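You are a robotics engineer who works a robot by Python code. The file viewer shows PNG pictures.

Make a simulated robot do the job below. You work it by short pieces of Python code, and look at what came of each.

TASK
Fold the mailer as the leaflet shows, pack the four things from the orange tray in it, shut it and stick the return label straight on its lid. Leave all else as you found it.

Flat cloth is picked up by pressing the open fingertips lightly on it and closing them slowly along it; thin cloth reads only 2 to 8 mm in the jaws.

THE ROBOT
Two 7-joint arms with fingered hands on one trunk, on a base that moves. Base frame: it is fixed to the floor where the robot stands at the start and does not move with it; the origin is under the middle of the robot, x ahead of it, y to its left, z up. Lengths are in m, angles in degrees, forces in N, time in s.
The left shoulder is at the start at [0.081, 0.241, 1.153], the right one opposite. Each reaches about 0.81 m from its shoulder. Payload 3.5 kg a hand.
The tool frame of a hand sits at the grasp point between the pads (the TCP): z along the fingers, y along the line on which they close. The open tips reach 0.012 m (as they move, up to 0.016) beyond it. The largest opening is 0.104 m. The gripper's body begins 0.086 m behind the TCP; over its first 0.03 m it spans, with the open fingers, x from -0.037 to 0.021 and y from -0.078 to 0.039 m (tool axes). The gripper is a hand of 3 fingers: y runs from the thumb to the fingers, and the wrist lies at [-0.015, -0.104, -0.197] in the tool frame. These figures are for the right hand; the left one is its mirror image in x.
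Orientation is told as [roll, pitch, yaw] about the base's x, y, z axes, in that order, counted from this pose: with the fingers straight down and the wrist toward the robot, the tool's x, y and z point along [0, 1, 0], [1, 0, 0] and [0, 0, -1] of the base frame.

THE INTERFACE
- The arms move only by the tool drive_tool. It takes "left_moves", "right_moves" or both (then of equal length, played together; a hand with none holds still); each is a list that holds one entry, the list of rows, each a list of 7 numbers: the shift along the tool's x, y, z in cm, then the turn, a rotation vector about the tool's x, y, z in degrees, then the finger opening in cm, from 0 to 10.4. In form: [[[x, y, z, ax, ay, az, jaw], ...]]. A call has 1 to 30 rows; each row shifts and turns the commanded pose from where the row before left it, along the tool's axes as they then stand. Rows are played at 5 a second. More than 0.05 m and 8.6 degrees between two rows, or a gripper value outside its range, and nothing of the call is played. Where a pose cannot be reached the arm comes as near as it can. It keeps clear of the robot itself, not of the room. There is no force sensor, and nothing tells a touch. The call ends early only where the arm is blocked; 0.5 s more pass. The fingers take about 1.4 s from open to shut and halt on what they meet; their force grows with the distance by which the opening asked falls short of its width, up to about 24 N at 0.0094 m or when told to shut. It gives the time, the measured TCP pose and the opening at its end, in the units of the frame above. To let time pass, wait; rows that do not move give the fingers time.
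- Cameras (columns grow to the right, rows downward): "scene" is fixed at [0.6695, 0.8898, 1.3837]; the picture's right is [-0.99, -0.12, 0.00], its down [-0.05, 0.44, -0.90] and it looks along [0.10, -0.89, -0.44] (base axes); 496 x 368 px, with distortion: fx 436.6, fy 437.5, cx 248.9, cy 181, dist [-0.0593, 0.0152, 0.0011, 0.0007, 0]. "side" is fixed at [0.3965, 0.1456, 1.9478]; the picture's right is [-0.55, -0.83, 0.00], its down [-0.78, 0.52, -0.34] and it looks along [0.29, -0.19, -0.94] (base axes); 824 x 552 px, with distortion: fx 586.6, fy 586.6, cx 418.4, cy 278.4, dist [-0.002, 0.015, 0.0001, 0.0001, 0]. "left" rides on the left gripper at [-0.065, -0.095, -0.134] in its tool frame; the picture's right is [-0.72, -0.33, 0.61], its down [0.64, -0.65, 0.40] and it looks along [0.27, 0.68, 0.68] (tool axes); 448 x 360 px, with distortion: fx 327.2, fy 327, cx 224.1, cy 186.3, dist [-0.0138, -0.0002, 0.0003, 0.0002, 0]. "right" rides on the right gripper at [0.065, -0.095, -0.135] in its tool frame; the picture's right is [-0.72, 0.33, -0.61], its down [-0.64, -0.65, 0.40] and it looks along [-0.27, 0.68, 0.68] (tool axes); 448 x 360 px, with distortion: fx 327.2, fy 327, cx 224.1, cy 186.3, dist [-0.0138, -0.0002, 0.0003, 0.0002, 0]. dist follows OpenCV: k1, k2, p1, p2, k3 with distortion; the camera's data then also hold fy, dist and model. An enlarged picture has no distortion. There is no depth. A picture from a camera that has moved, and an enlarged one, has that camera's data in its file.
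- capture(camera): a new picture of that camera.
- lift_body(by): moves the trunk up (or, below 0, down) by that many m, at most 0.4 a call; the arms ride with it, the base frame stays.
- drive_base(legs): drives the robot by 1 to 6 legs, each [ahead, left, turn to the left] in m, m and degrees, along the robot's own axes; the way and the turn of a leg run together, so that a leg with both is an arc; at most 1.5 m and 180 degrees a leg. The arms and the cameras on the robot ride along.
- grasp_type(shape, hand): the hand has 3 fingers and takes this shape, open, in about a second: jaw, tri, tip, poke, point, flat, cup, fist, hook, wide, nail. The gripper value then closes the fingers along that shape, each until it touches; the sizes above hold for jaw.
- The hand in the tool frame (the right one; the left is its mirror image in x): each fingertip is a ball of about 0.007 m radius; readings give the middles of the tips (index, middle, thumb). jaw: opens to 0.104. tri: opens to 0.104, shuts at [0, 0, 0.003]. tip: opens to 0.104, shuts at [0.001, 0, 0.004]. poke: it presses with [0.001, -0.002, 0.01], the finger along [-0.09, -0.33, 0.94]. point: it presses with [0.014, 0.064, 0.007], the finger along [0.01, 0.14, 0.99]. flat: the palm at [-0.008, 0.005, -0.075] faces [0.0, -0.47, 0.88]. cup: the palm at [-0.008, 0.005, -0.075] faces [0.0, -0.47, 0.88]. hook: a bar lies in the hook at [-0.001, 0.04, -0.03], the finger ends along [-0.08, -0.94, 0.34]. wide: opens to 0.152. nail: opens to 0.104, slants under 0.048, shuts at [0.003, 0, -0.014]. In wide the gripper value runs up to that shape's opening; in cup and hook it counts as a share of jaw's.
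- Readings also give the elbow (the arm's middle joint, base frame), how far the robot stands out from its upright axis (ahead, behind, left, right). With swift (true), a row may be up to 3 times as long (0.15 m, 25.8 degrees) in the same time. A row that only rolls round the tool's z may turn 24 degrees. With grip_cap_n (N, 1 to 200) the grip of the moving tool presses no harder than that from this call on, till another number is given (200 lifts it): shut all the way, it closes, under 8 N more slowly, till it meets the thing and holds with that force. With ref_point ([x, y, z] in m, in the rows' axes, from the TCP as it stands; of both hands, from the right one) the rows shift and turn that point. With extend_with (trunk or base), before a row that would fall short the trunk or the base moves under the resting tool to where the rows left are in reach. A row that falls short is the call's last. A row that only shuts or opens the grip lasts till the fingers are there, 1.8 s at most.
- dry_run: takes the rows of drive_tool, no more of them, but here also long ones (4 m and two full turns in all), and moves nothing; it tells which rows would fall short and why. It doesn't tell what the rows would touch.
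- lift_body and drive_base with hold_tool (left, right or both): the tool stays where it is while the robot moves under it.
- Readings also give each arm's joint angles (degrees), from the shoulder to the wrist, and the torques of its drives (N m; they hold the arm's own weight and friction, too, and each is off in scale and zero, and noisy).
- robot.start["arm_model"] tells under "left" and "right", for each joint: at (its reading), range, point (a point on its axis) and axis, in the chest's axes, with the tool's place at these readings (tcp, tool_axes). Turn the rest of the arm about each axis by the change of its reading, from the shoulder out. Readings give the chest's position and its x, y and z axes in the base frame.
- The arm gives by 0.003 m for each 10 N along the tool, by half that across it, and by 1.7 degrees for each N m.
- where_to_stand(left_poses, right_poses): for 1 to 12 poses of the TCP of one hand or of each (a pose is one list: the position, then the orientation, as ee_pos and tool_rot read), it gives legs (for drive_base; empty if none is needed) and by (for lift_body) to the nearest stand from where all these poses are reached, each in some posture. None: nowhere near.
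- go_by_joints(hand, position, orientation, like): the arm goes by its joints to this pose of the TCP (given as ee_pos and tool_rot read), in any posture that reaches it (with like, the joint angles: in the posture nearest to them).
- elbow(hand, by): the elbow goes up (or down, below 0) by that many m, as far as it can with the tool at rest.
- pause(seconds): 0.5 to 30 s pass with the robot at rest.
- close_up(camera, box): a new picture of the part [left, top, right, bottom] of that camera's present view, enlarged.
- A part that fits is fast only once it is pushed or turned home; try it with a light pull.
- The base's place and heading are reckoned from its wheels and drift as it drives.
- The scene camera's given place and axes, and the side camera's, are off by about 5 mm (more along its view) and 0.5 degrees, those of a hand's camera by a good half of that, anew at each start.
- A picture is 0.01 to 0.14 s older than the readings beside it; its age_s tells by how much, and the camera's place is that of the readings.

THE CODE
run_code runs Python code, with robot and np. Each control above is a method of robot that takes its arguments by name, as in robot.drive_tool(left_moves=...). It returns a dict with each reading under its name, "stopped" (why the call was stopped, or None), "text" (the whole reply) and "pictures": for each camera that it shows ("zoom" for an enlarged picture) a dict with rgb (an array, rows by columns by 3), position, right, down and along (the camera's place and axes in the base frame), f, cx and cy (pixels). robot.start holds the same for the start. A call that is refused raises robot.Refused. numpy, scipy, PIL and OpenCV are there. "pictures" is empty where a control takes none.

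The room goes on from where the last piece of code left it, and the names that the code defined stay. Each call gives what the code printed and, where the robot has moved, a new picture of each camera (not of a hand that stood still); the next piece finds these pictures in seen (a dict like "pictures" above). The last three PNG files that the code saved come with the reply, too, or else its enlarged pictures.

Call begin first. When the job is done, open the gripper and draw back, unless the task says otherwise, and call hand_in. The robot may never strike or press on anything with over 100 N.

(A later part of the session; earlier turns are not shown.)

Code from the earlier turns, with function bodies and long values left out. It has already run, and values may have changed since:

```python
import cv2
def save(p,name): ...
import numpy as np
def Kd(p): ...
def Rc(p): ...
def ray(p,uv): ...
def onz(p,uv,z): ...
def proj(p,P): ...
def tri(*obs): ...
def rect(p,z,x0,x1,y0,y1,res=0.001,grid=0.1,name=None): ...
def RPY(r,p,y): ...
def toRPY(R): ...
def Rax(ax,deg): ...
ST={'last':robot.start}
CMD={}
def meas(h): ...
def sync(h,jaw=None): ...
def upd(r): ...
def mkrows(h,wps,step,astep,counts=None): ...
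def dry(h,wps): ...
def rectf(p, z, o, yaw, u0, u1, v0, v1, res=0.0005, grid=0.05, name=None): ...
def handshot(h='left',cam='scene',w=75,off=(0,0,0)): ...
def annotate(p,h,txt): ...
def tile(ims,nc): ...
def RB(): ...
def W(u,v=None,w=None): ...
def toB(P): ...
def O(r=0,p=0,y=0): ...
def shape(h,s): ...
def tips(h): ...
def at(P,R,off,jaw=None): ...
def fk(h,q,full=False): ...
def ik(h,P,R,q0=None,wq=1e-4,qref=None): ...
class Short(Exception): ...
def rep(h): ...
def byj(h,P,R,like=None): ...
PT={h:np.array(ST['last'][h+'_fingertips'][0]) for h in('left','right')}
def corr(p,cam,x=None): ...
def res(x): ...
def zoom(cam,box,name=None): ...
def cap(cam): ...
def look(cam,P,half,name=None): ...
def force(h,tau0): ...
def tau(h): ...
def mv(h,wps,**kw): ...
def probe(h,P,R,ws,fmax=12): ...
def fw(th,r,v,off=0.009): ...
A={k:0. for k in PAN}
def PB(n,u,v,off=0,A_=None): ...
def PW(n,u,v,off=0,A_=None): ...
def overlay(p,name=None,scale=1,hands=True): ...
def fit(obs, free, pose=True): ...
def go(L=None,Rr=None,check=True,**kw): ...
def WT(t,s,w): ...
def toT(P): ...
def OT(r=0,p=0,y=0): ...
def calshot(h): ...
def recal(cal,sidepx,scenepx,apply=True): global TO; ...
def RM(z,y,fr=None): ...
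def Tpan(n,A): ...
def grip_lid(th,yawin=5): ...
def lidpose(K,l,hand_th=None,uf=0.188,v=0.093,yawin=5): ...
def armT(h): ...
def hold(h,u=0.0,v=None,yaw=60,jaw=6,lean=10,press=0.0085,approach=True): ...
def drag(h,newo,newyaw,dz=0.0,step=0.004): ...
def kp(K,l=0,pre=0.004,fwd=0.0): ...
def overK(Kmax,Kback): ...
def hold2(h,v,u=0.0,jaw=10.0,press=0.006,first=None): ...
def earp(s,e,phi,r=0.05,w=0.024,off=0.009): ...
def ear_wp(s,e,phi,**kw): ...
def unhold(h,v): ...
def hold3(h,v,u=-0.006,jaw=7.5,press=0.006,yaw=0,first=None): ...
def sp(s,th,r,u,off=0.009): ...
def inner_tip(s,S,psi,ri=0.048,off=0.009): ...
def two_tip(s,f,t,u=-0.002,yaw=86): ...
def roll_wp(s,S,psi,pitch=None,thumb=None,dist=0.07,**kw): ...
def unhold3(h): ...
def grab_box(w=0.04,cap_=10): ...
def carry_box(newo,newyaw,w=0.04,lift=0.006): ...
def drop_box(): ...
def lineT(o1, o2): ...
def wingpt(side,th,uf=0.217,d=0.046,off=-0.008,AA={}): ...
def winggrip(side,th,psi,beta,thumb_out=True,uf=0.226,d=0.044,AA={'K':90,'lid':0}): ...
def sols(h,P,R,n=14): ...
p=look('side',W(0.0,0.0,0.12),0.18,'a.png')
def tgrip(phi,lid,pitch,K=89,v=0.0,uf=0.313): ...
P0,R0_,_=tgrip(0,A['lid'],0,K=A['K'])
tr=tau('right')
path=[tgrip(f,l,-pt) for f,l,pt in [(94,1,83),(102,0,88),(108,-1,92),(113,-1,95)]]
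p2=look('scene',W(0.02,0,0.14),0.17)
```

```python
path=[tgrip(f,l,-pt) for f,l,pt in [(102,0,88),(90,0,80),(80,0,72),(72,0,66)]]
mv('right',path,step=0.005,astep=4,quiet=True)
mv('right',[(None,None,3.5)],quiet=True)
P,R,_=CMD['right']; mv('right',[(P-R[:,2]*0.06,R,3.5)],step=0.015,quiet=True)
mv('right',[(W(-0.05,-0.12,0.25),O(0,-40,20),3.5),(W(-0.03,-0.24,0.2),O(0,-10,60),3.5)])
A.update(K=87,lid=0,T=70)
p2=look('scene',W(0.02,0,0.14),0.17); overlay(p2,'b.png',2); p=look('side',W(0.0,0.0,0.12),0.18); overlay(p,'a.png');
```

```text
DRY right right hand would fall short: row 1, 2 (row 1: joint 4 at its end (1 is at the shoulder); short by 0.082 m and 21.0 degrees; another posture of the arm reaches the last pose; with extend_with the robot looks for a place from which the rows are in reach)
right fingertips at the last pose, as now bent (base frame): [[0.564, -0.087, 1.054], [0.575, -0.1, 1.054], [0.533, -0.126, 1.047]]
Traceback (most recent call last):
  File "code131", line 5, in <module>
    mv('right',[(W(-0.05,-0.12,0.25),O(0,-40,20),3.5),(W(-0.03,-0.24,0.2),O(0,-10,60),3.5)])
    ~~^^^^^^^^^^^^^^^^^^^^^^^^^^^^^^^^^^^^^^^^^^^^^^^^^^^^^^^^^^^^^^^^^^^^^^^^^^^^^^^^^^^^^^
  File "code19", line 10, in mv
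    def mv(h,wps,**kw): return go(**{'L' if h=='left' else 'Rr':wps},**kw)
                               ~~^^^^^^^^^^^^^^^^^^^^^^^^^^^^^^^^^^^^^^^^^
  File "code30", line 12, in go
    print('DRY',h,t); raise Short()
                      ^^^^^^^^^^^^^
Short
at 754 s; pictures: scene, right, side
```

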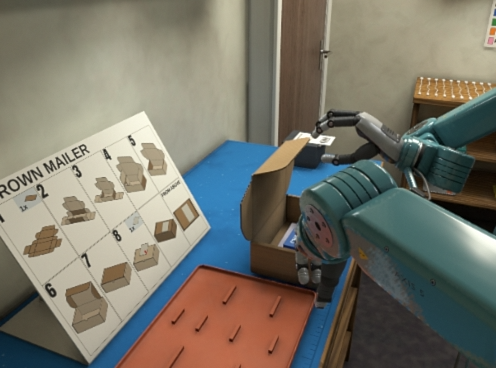

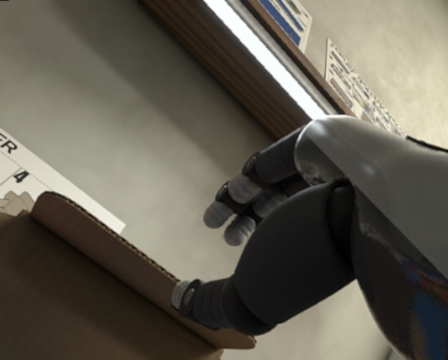

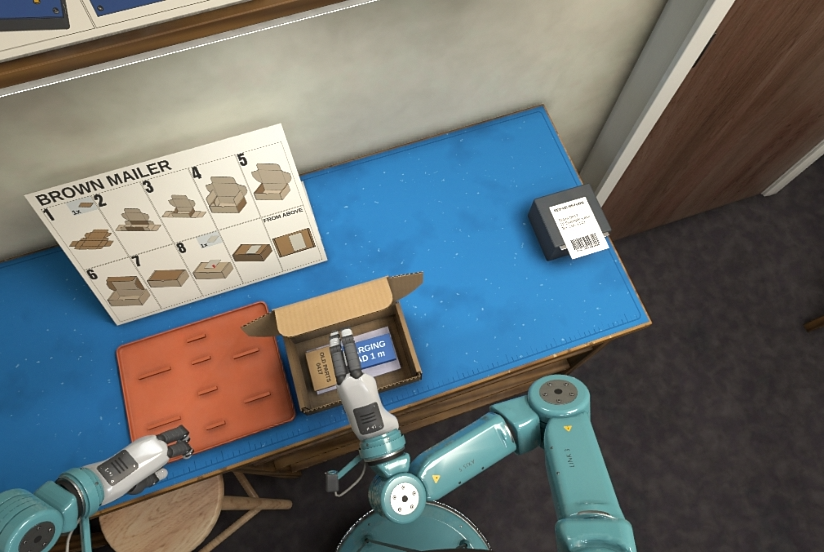

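```python
mv('right',[(W(-0.035,-0.02,0.27),O(0,-25,20),3.5),(W(-0.02,-0.2,0.24),O(0,-10,70),3.5)])
A.update(K=87,lid=0,T=70)
p2=look('scene',W(0.02,0,0.14),0.17); overlay(p2,'b.png',2); p=look('side',W(0.0,0.0,0.12),0.18); overlay(p,'a.png')
for h,sd,s in (('left','L',1),('right','R',-1)):
    wp=[(W(0.0,s*0.24,0.19),winggrip(sd,0,80,45)[1],3.0),(W(0.05,s*0.22,0.17),winggrip(sd,0,50,25)[1],3.0),(W(0.075,s*0.195,0.16),winggrip(sd,0,28,15)[1],3.0)]
    wp+=[winggrip(sd,th,ps,15)+(3.0,) for th,ps in [(0,28),(15,35),(30,43),(45,52),(60,64),(75,77),(95,92)]]
    print(h,dry(h,wp))
```

```text
right B [-0.0216 -0.2005  0.2399] rpyB [ -0.3 -10.3  70.1] gap 0.0345 errB mm [-1.6 -0.5 -0.1] deg 0.4 q [ 59  58 -30 105 103 -79 -32]
left every row is in reach
left fingertips at the last pose, as now bent (base frame): [[0.692, 0.174, 1.006], [0.697, 0.173, 1.022], [0.704, 0.217, 1.012]]
right every row is in reach
right fingertips at the last pose, as now bent (base frame): [[0.654, 0.039, 1.005], [0.658, 0.037, 1.022], [0.639, -0.008, 1.012]]
at 757 s; pictures: scene, right, side, b.png, a.png
```

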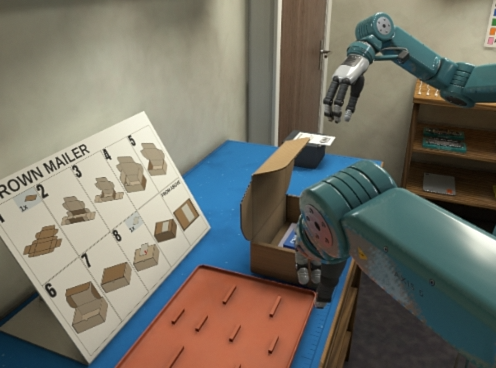

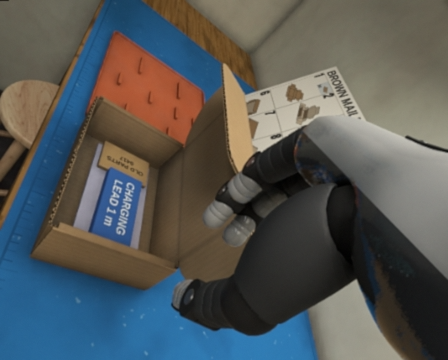

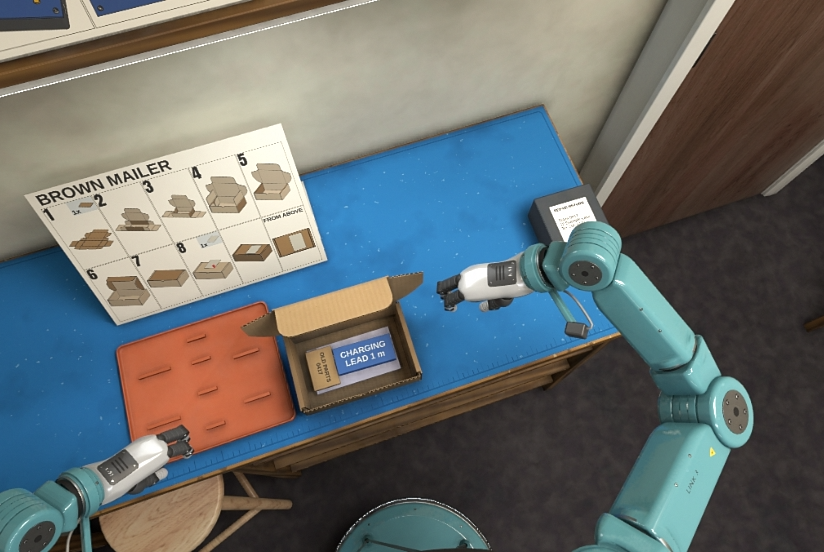

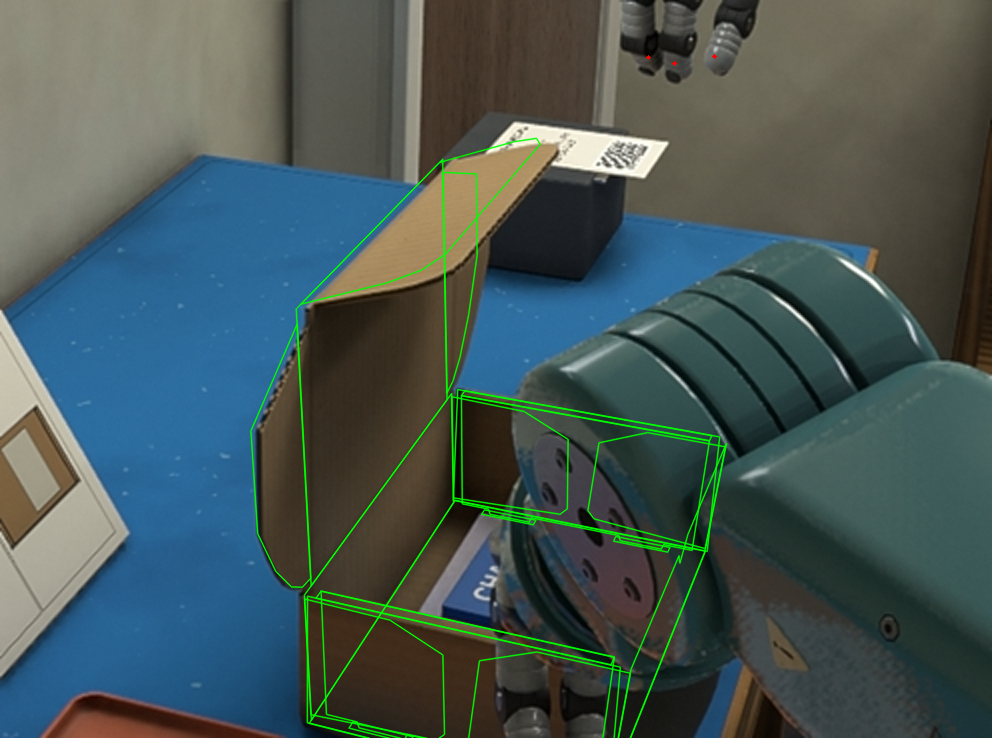

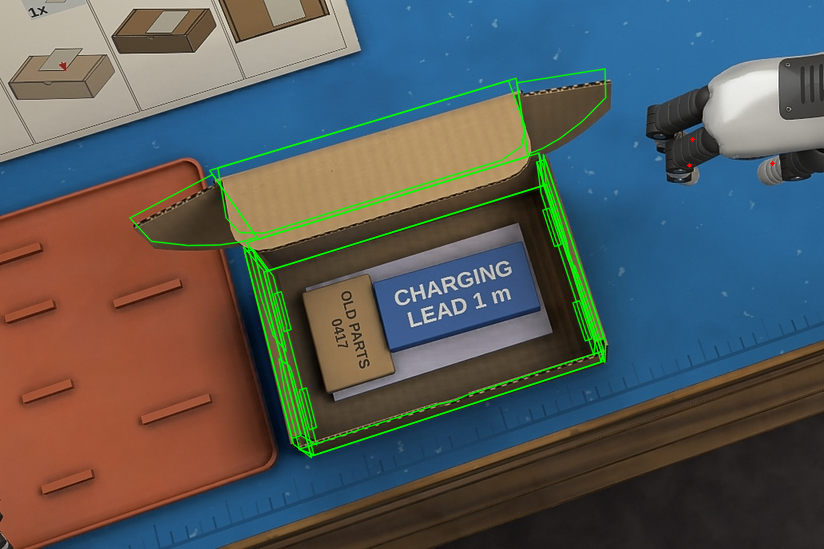

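```python
p2c=p2
fit([(p,(134,222),'WL',0.243,0.155),(p,(610,82),'WR',0.243,-0.155),(p,(217,181),'lid',0.271,0.097),(p,(520,92),'lid',0.271,-0.097),(p,(303,447),'F',-0.136,0.105),(p,(604,345),'F',-0.136,-0.105),
     (p,(246,245),'K',0.136,0.105),(p,(541,155),'K',0.136,-0.105),(p2,(152,297),'K',0.136,0.105),(p2,(155,151),'lid',0.271,0.097),(p2,(130,215),'WL',0.243,0.155),(p,(265,249),'T',0.332,0.072),(p2,(278,73),'T',0.332,-0.072)],['K','F','lid','WL','WR','T'])
wp={}
for h,sd,s in (('left','L',1),('right','R',-1)):
    wp[h]=[(W(0.0,s*0.24,0.19),winggrip(sd,0,80,45)[1],3.0),(W(0.05,s*0.22,0.17),winggrip(sd,0,50,25)[1],3.0),(W(0.068,s*0.185,0.16),winggrip(sd,0,28,15)[1],3.4)]
go(L=wp['left'],Rr=wp['right'],astep=6)
p=look('side',W(0.0,0.0,0.12),0.2); overlay(p,'a.png');
```

```text
B [0.6492 0.112  0.854 ] -16.09 {'K': 90.7, 'F': 84.7, 'lid': -0.9, 'WL': -0.3, 'WR': 2.6, 'T': 68.2} res mm [1.2 0.5 2.  2.1 2.4 1.4 1.5 1.  1.5 3.6 0.3 2.8 0.5]
left B [0.0683 0.1854 0.1609] rpyB [  75.2   -0.2 -152.1] gap 0.0328 errB mm [0.3 0.4 0.9] deg 0.3 q [  61   34  -46   57  132  -89 -169]
right B [ 0.0678 -0.1871  0.1606] rpyB [-75.1   0.2 152.1] gap 0.0337 errB mm [-0.2 -2.1  0.6] deg 0.2 q [  60   32  -26   44  118 -107 -172]
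at 762 s; pictures: scene, right, left, side, a.png
```

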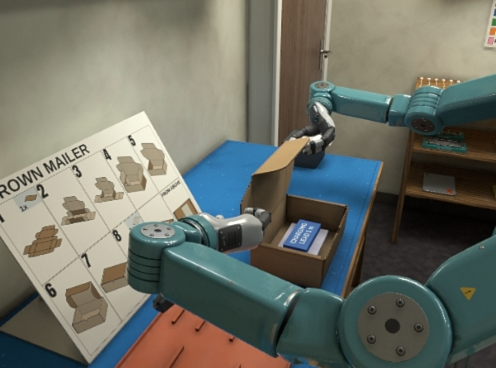

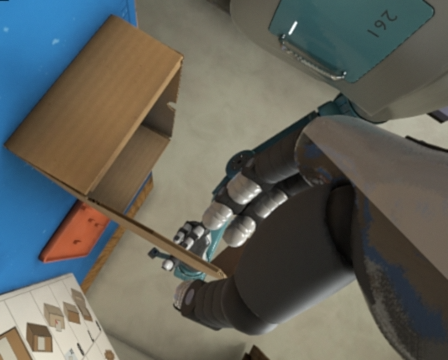

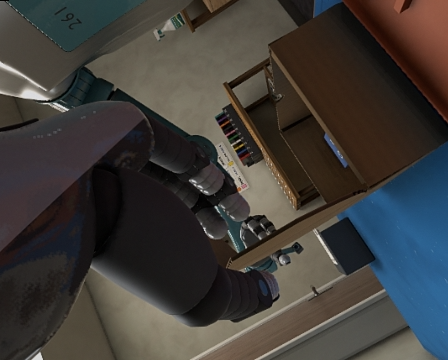

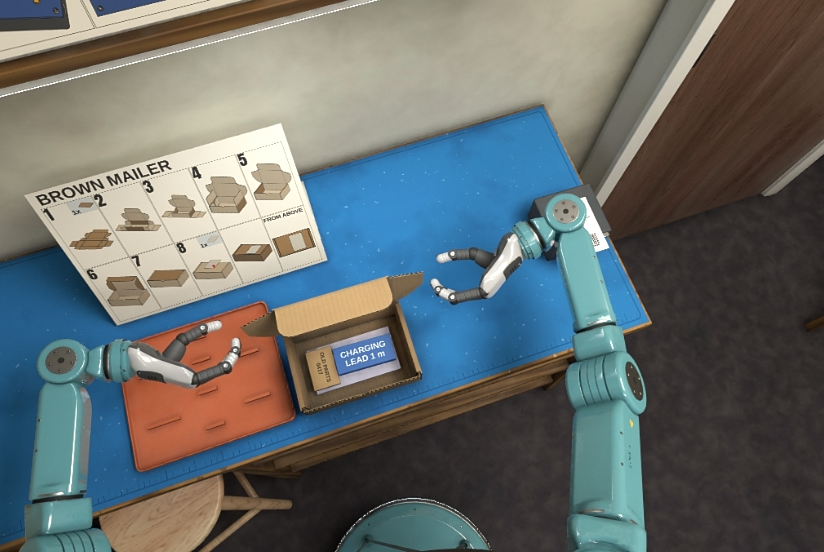

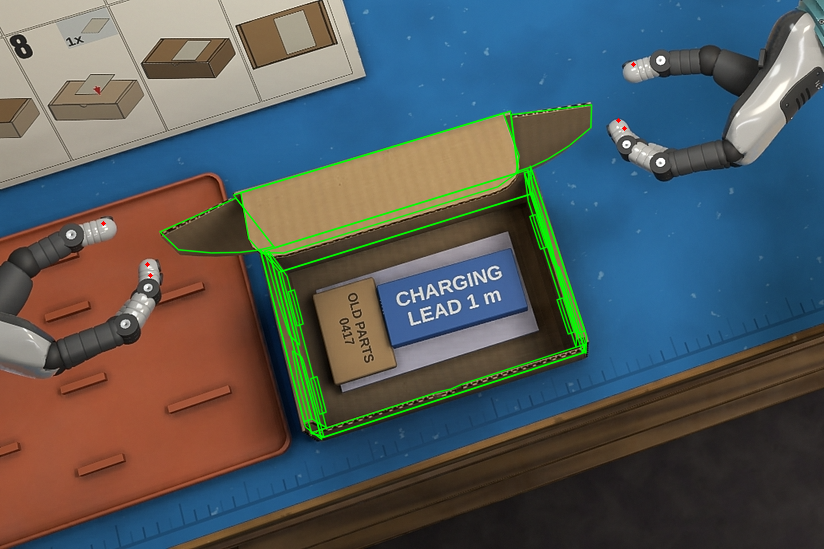

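```python
def wg(sd,th,psi,lid=0,beta=15,jaw=None,K=90.5,d=0.041,uf=0.219):
    P,R=winggrip(sd,th,psi,beta,True,uf=uf,d=d,AA={'K':K,'lid':lid}); return at(P,R,[0,0,0.004],jaw)
def both(seq,**kw): return go(L=[wg('L',*a) for a in seq],Rr=[wg('R',*a) for a in seq],**kw)
go(L=[wg('L',1,28,-1,jaw=3.0)],Rr=[wg('R',2,28,-1,jaw=3.0)],step=0.01,quiet=True)
go(L=[(None,None,0)],Rr=[(None,None,0)],grip_cap_n=16)
both([(8,30,3),(16,34,5),(24,38,5),(32,43,4),(40,49,3),(50,57,2)],step=0.004,astep=3)
A.update(K=90.5,lid=2,WL=50,WR=50)
p=look('side',W(0.0,0.0,0.12),0.18); overlay(p,'a.png');
```

```text
left B [0.065  0.1402 0.1531] rpyB [  75.3   -0.3 -152.3] gap 0.0013 errB mm [-1.6 -1.2  1.1] deg 0.5 q [  60   30  -46   61  130  -84 -167]
right B [ 0.0666 -0.142   0.1526] rpyB [-75.2   0.1 152.1] gap 0.0001 errB mm [ 0.7 -0.6  0.6] deg 0.2 q [  56   30  -25   53  117 -101 -168]
left B [0.0284 0.1244 0.1508] rpyB [  74.7    0.  -123.2] gap 0.0 errB mm [-1.8 -1.1  0.2] deg 0.4 q [  42   48  -48  107  113  -33 -138]
right B [ 0.0305 -0.1274  0.1491] rpyB [-74.9   0.  123.1] gap 0.0 errB mm [ 0.4 -1.9 -1.5] deg 0.1 q [  25   42  -16  102  110  -57 -142]
at 769 s; pictures: scene, right, left, side, a.png
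```

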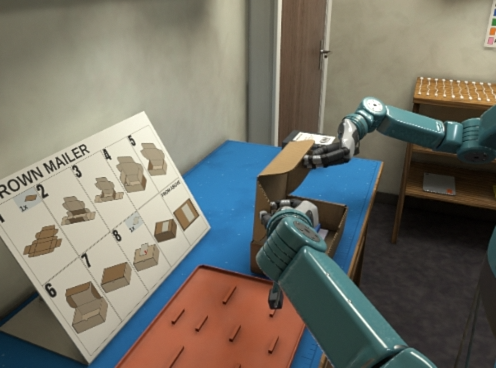

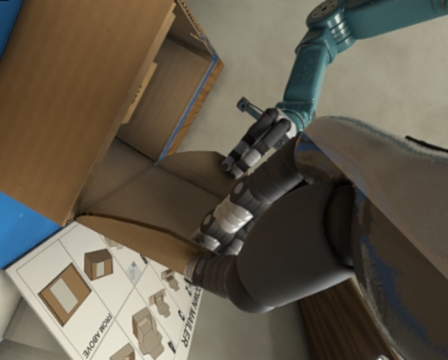

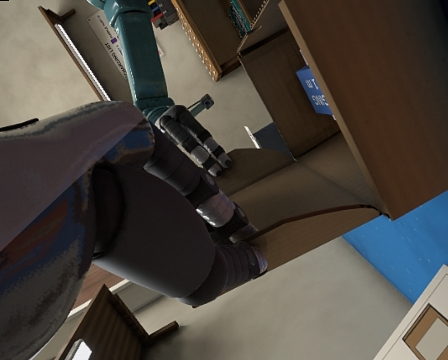

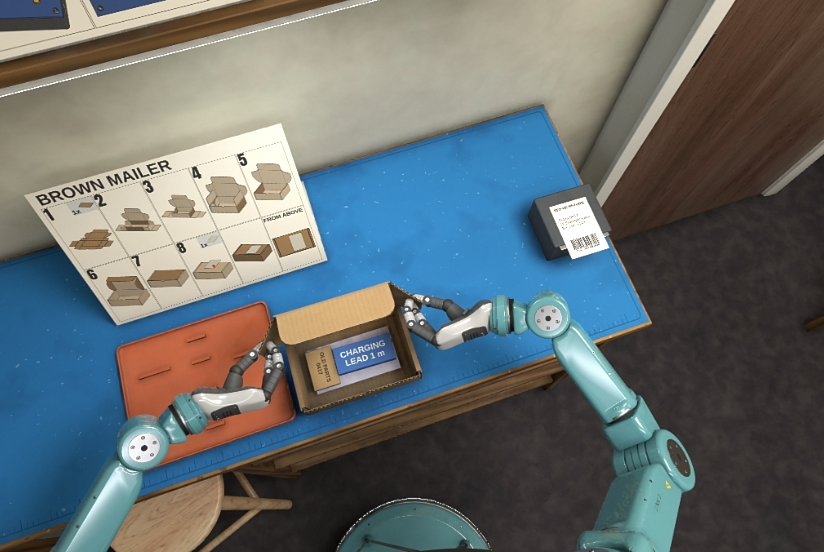

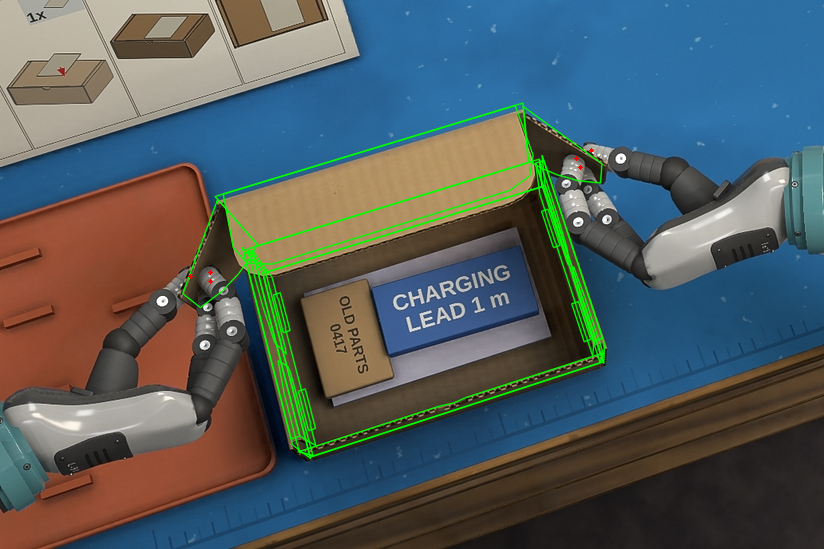

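```python
both([(60,64,1,17),(70,70,0,19),(80,75,0,21),(90,79,0,22),(98,82,0,22)],step=0.004,astep=2.5)
A.update(K=90.5,lid=0,WL=96,WR=96)
p=look('side',W(0.0,0.0,0.12),0.16); overlay(p,'a.png'); save(p,'b.png')
print(toB(tips('left')).round(4),toB(tips('right')).round(4))
```

```text
left B [0.0239 0.0924 0.1524] rpyB [ 68.    0.  -98.1] gap 0.0 errB mm [0.5 0.6 0.3] deg 0.1 q [ 36  36 -47 124  30 -41 -57]
right B [ 0.0246 -0.0934  0.1525] rpyB [-68.2  -0.2  97.7] gap 0.0 errB mm [ 1.2 -1.6  0.4] deg 0.4 q [ 21  39 -23 125  53 -42 -82]
[[0.0268 0.0886 0.1487]
 [0.0297 0.0867 0.1615]
 [0.0265 0.1009 0.1513]] [[ 0.0255 -0.0908  0.145 ]
 [ 0.0294 -0.0898  0.1618]
 [ 0.0278 -0.1042  0.1491]]
at 773 s; pictures: scene, right, left, side, a.png, b.png
```

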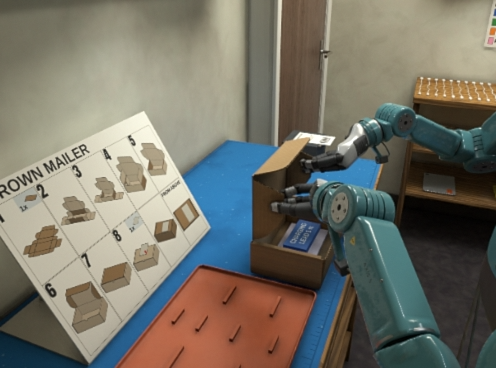

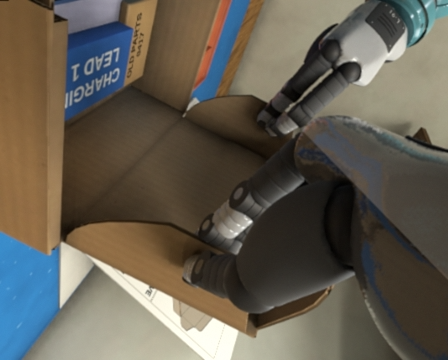

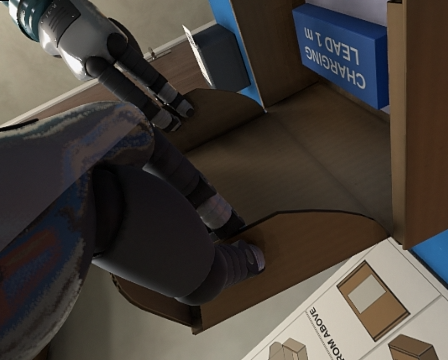

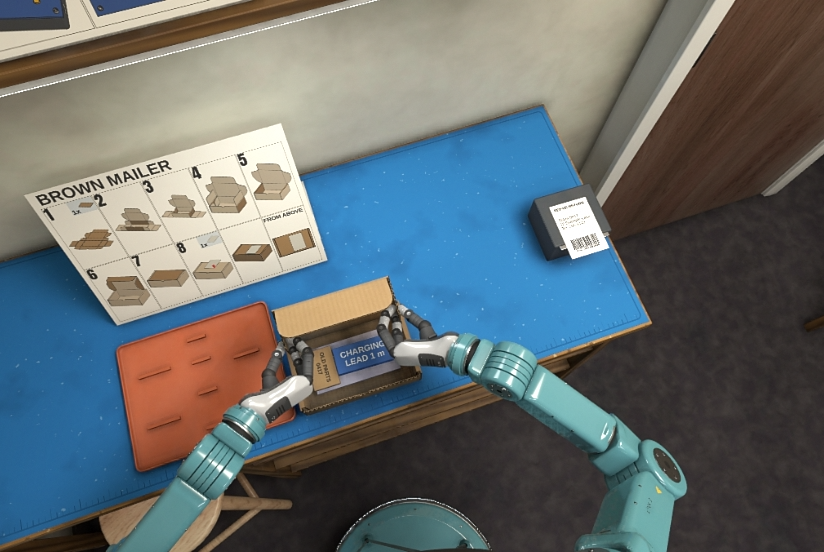

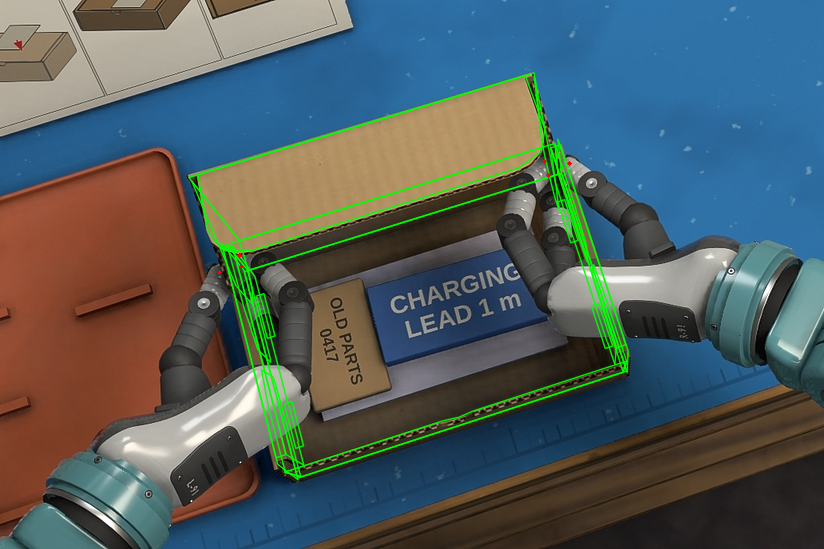

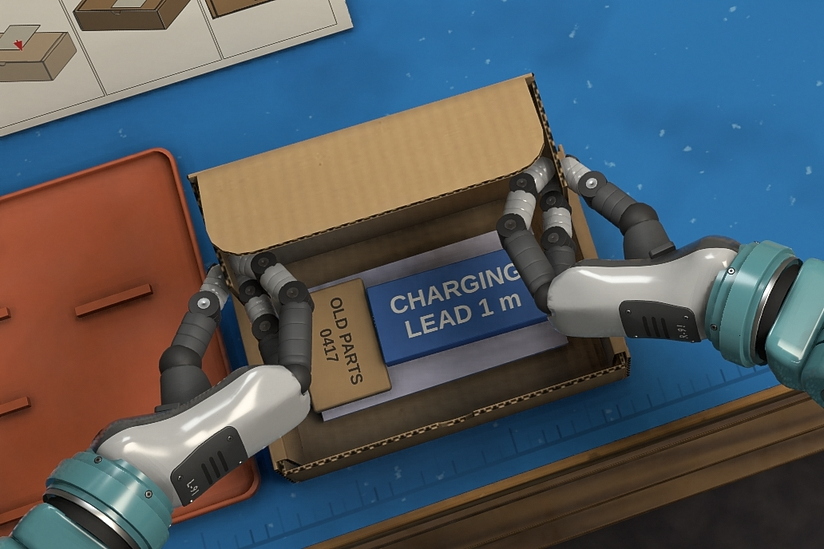

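```python
def both2(seq,**kw): return go(L=[wg('L',101.5,82,l,b) for l,b in seq],Rr=[wg('R',105,82,l,b) for l,b in seq],**kw)
both2([(0,22)],quiet=True,grip_cap_n=10)
both2([(5,21),(10,20),(15,19),(20,18),(25,17),(30,16)],step=0.004,astep=2.5)
A.update(K=90.5,lid=30,WL=96,WR=96)
p=look('side',W(0.0,0.0,0.12),0.16); overlay(p,'a.png')
p2=look('scene',W(0.02,0.05,0.1),0.12,'b.png')
print(toB(tips('left')).round(4),toB(tips('right')).round(4))
```

```text
left B [-0.0132  0.09    0.1225] rpyB [ 74.3   0.1 -97.8] gap 0.0007 errB mm [-1.1  0.6  2.3] deg 0.4 q [ 23  36 -46 127  15 -33 -58]
right B [-0.0104 -0.0886  0.121 ] rpyB [-74.4   0.1  97.5] gap 0.0012 errB mm [ 1.2 -1.7  0.5] deg 0.7 q [  8  40 -24 128  46 -29 -87]
[[-0.0118  0.0867  0.1145]
 [-0.0074  0.0855  0.1328]
 [-0.0096  0.0991  0.1223]] [[-0.0083 -0.0854  0.1141]
 [-0.0064 -0.0835  0.1302]
 [-0.0072 -0.0989  0.1222]]
at 778 s; pictures: scene, right, left, side, a.png, b.png
```

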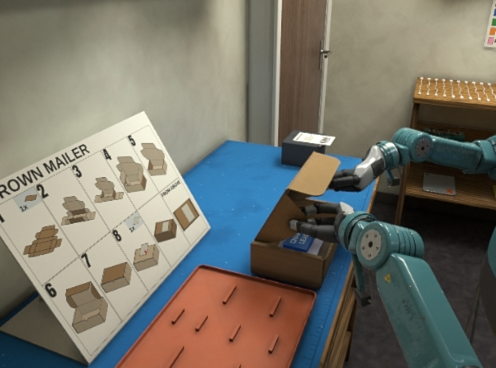

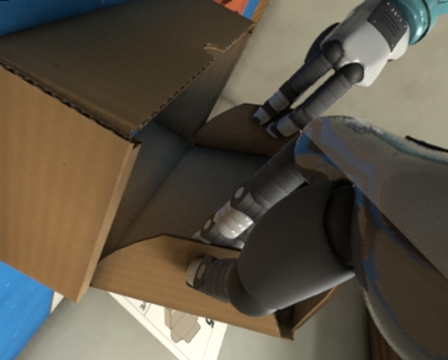

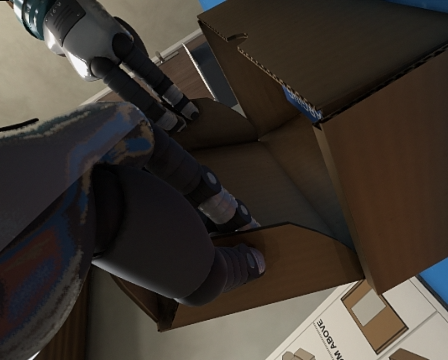

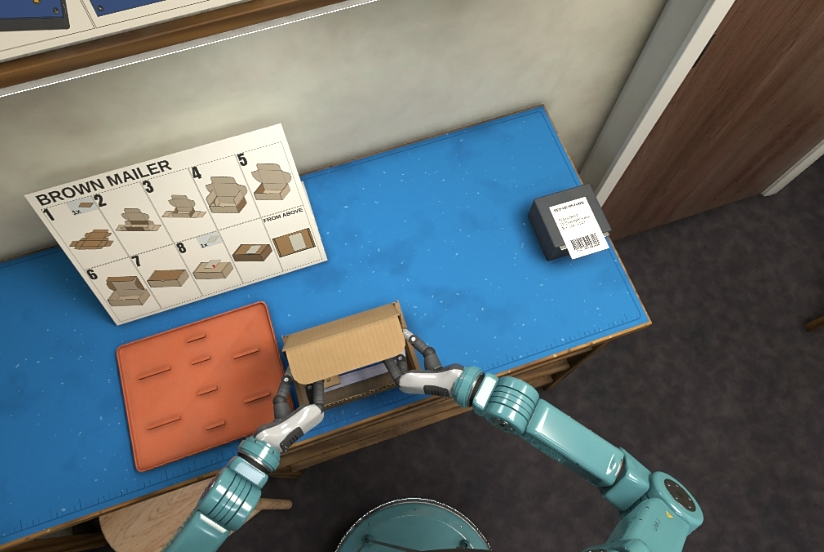

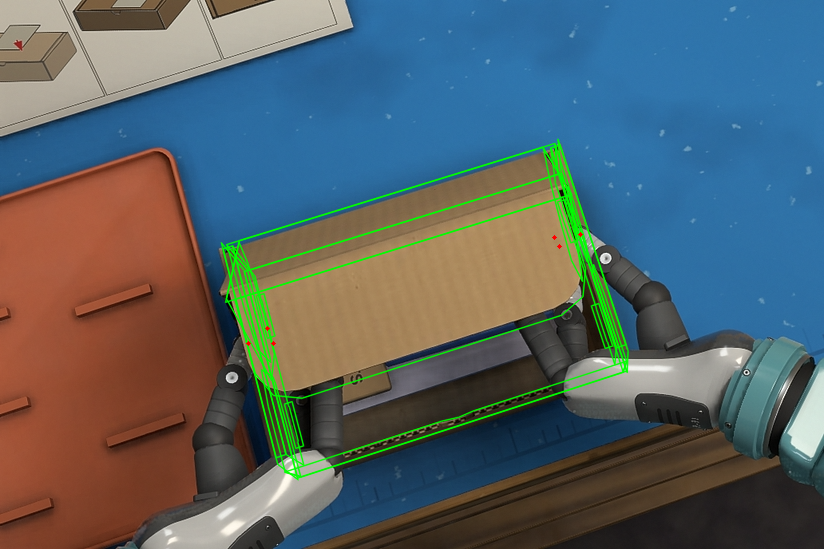

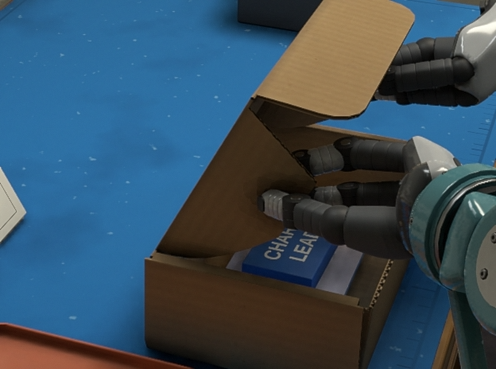

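```python
both2([(35,15),(40,14),(45,13),(50,12.5)],step=0.004,astep=2.5)
A.update(K=90.5,lid=46,WL=96,WR=96)
p=look('side',W(0.0,0.0,0.12),0.16); overlay(p,'a.png')
p2=look('scene',W(0.0,0.05,0.1),0.12); overlay(p2,'b.png',2)
print(toB(tips('left')).round(4),toB(tips('right')).round(4))
```

```text
left B [-0.0248  0.0899  0.0937] rpyB [ 77.6  -0.2 -98. ] gap 0.0017 errB mm [0.2 0.5 3. ] deg 0.2 q [ 16  35 -45 124   8 -24 -59]
right B [-0.024  -0.0878  0.0932] rpyB [-77.7  -0.3  97.6] gap 0.0013 errB mm [ 0.7 -0.9  2.1] deg 0.5 q [  3  42 -27 125  46 -17 -93]
[[-0.0228  0.0862  0.0865]
 [-0.0196  0.0854  0.1044]
 [-0.0218  0.1     0.0941]] [[-0.0214 -0.0849  0.0877]
 [-0.0205 -0.0829  0.1027]
 [-0.0202 -0.099   0.0937]]
at 781 s; pictures: scene, right, left, side, a.png, b.png
```

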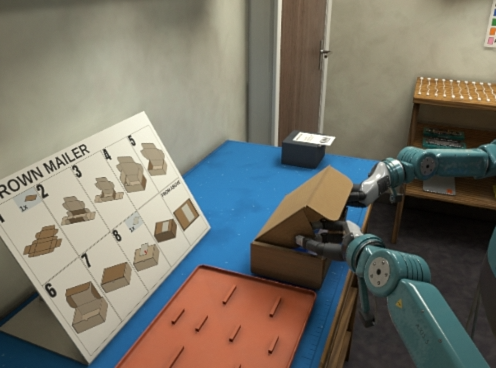

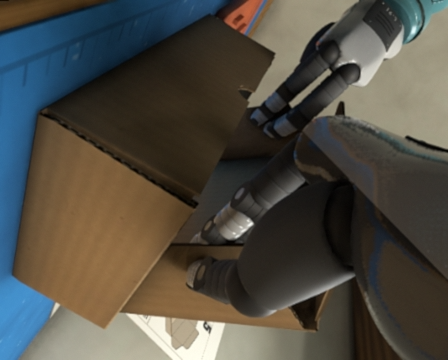

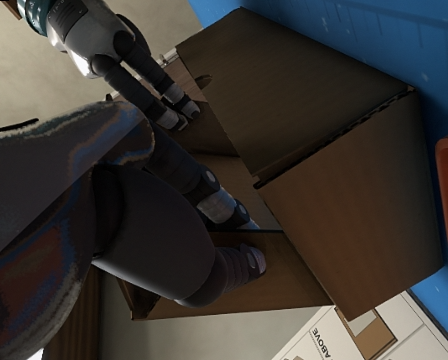

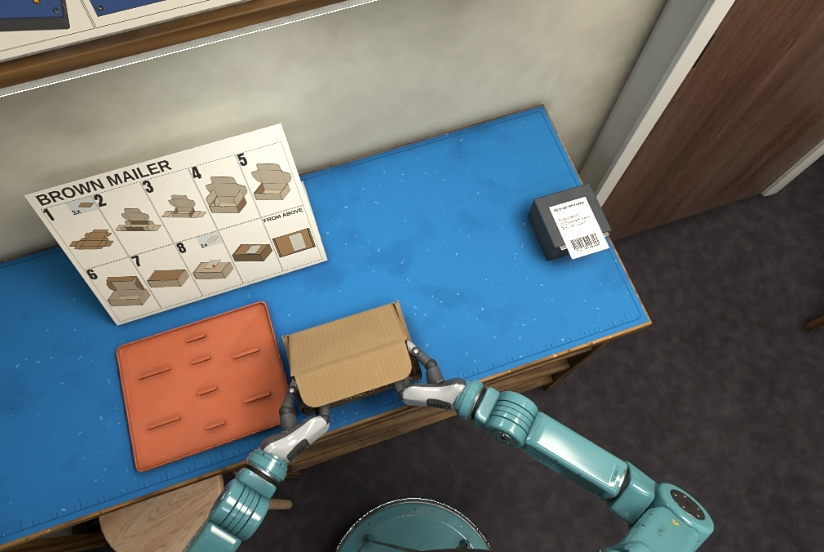

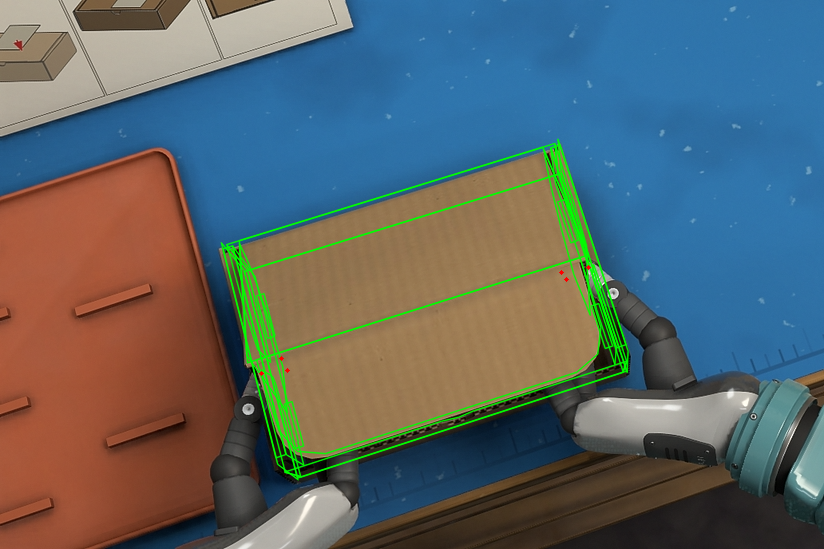

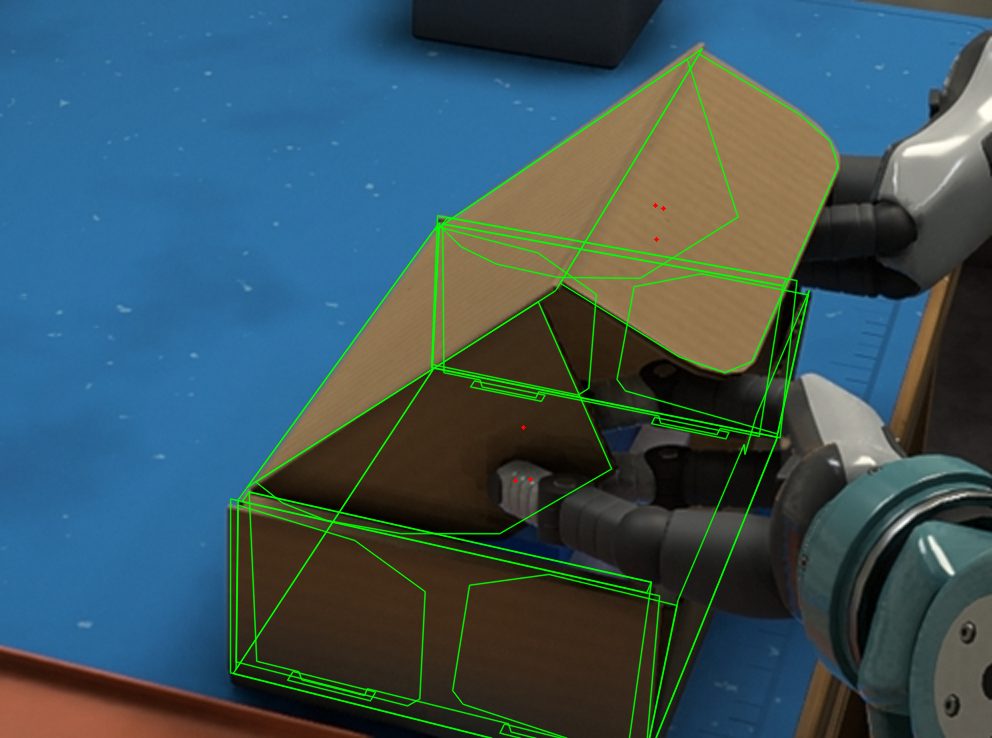

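```python
both2([(54,13.5)],step=0.003,astep=2.5)
P,R,_=CMD['right']
mv('right',[(P+RB()@np.array([0,-0.008,0]),R,None)],step=0.003,quiet=True)
mv('right',[(P+RB()@np.array([0,-0.010,0]),R,1.6)],quiet=True)
mv('right',[(P+RB()@np.array([-0.045,-0.012,0.003]),R,1.6)],step=0.008)
A.update(lid=50)
p2=look('scene',W(0.0,0.0,0.1),0.14); overlay(p2,'b.png',2)
print(toB(tips('left')).round(4),toB(tips('right')).round(4))
```

```text
left B [-0.0276  0.0894  0.0865] rpyB [ 76.7  -0.3 -98.1] gap 0.002 errB mm [-1.3  0.   2.1] deg 0.4 q [ 16  35 -46 123   8 -24 -59]
right B [-0.0256 -0.0896  0.0864] rpyB [-76.9  -0.1  97.8] gap 0.0013 errB mm [ 0.4 -2.6  1.5] deg 0.5 q [  3  42 -27 125  45 -18 -92]
right B [-0.0719 -0.0979  0.0878] rpyB [-76.5   0.1  98. ] gap 0.0176 errB mm [-0.9  1.  -0.1] deg 0.1 q [ -8  46 -23 132  42 -16 -91]
[[-0.0249  0.0874  0.0775]
 [-0.023   0.0875  0.0946]
 [-0.0242  0.1006  0.0826]] [[-0.0717 -0.0825  0.0811]
 [-0.0676 -0.082   0.0969]
 [-0.067  -0.1131  0.0873]]
at 785 s; pictures: scene, right, left, side, b.png
```

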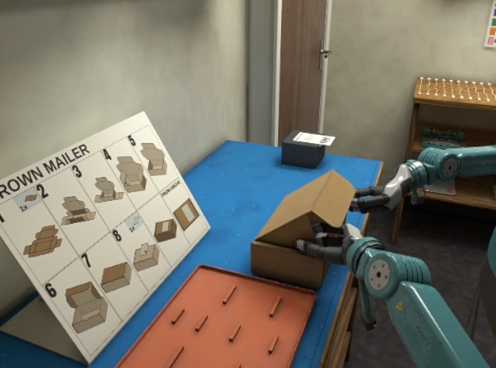

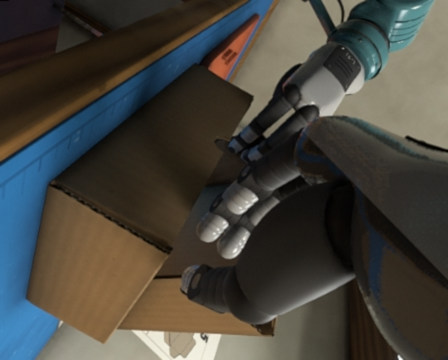

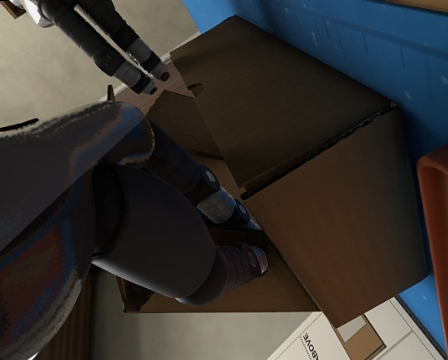

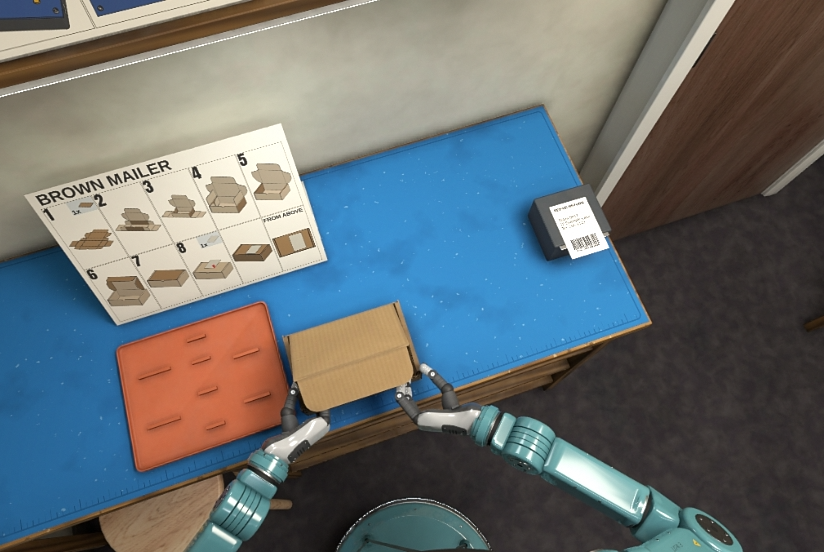

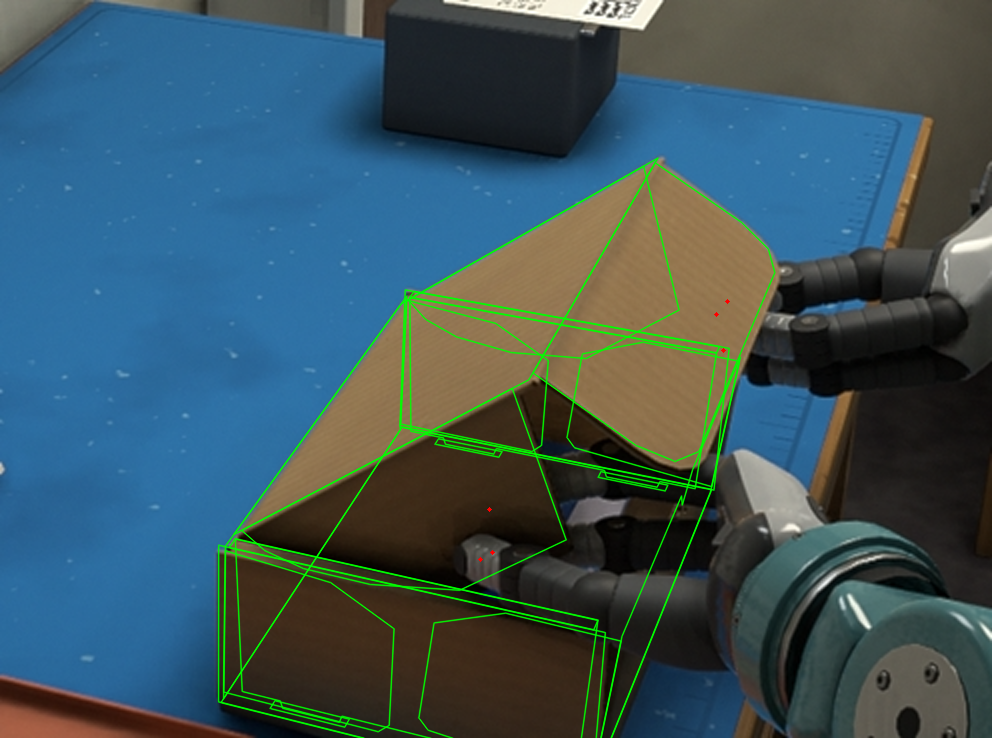

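```python
P,R,_=CMD['right']
mv('right',[(P+RB()@np.array([-0.003,-0.04,0.002]),R,1.6),(P+RB()@np.array([0.01,-0.11,0.01]),R,1.6)],step=0.012,quiet=True)
RR=RM([-0.15,0.15,-1],[0,1,0])
mv('right',[(W(-0.01,-0.22,0.2),O(-25,0,85),1.6),(W(0.01,-0.16,0.22),RR,1.6)])
shape('right','point')
def lidpt(l,a=0.10,v=-0.02,off=-0.008,K=91): return PW('lid',0.136+a,v,off,{'K':K,'lid':l})
mv('right',[at(lidpt(50,off=-0.05),RR,PT['right'])],quiet=True)
mv('right',[at(lidpt(50,off=-0.02),RR,PT['right']),at(lidpt(51.5),RR,PT['right'])],step=0.006)
print(toB(tips('right')[0]),toB(lidpt(51.5)))
p2=look('scene',W(0.0,0.0,0.1),0.14); overlay(p2,'b.png',2);
```

```text
right B [ 0.0086 -0.1622  0.22  ] rpyB [ 8.5 -8.3 88.7] gap 0.0176 errB mm [-1.4 -2.2  0. ] deg 0.1 q [  70   37  -37   77  103 -100  -49]
right B [ 0.0042 -0.0815  0.1248] rpyB [ 8.4 -8.5 88.4] gap 0.0961 errB mm [-1.2 -0.2  0.6] deg 0.5 q [ 60  30 -41  80  94 -88 -49]
[-0.0067 -0.0196  0.1359] [-0.0066 -0.02    0.1352]
at 796 s; pictures: scene, right, side, b.png
```

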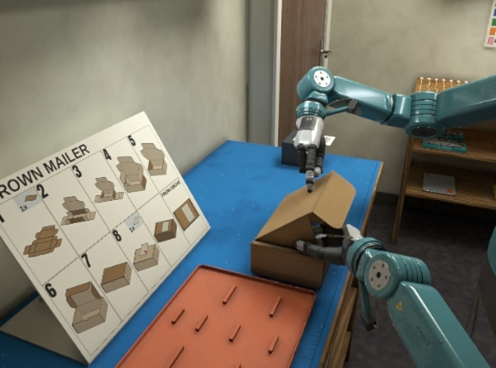

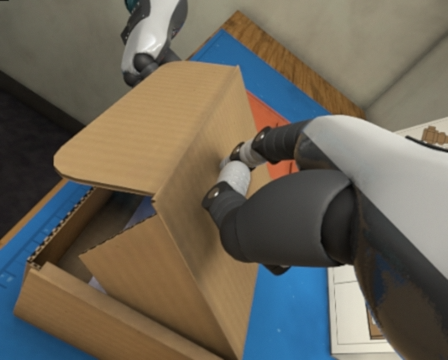

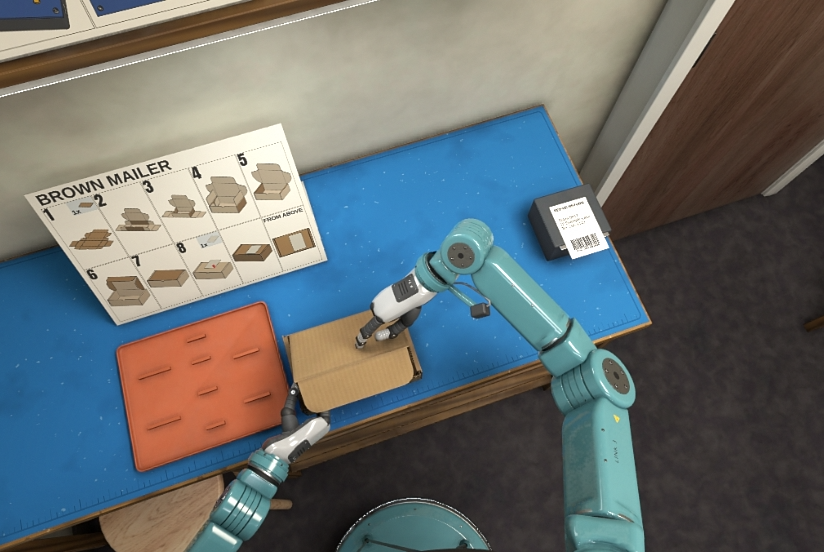

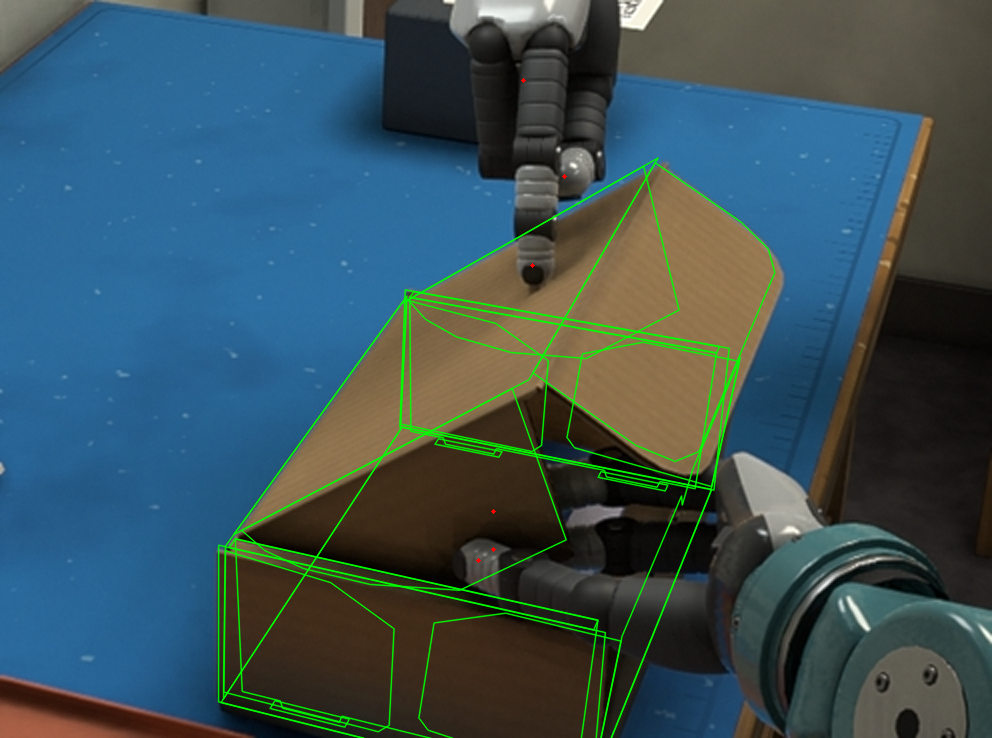

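```python
P,R,_=CMD['left']
mv('left',[(P+RB()@np.array([0,0.006,0]),R,None)],step=0.003,quiet=True)
mv('left',[(P+RB()@np.array([0,0.008,0]),R,1.6)],quiet=True)
mv('left',[(P+RB()@np.array([-0.046,0.010,0.002]),R,1.6)],step=0.008,quiet=True)
mv('left',[(P+RB()@np.array([-0.049,0.05,0.003]),R,1.6),(P+RB()@np.array([-0.04,0.12,0.015]),R,1.6)],step=0.012,quiet=True)
mv('right',[at(lidpt(l),RR,PT['right']) for l in (54,56,58)],step=0.004,quiet=True)
g=np.radians(40); RLp=RM([np.sin(g),0,-np.cos(g)],[0,-1,0])
mv('left',[(W(-0.06,0.22,0.16),RLp,1.6)])
shape('left','point'); print(ST['last']['left_fingertips'])
A.update(K=91,lid=58)
p2=look('scene',W(0.0,0.0,0.1),0.14); overlay(p2,'b.png',2)
p=look('side',W(0.0,0.0,0.1),0.14); overlay(p,'a.png');
```

```text
left B [-0.06    0.2203  0.1595] rpyB [ 39.8  -0.  -90.4] gap 0.0176 errB mm [ 0.   0.3 -0.5] deg 0.5 q [ 40  65 -38 137  64 -53 -42]
[[-0.014, 0.0655, -0.0011], [0.0099, -0.0068, -0.0541], [-0.0184, 0.0333, -0.0272]]
at 807 s; pictures: scene, right, left, side, b.png, a.png
```

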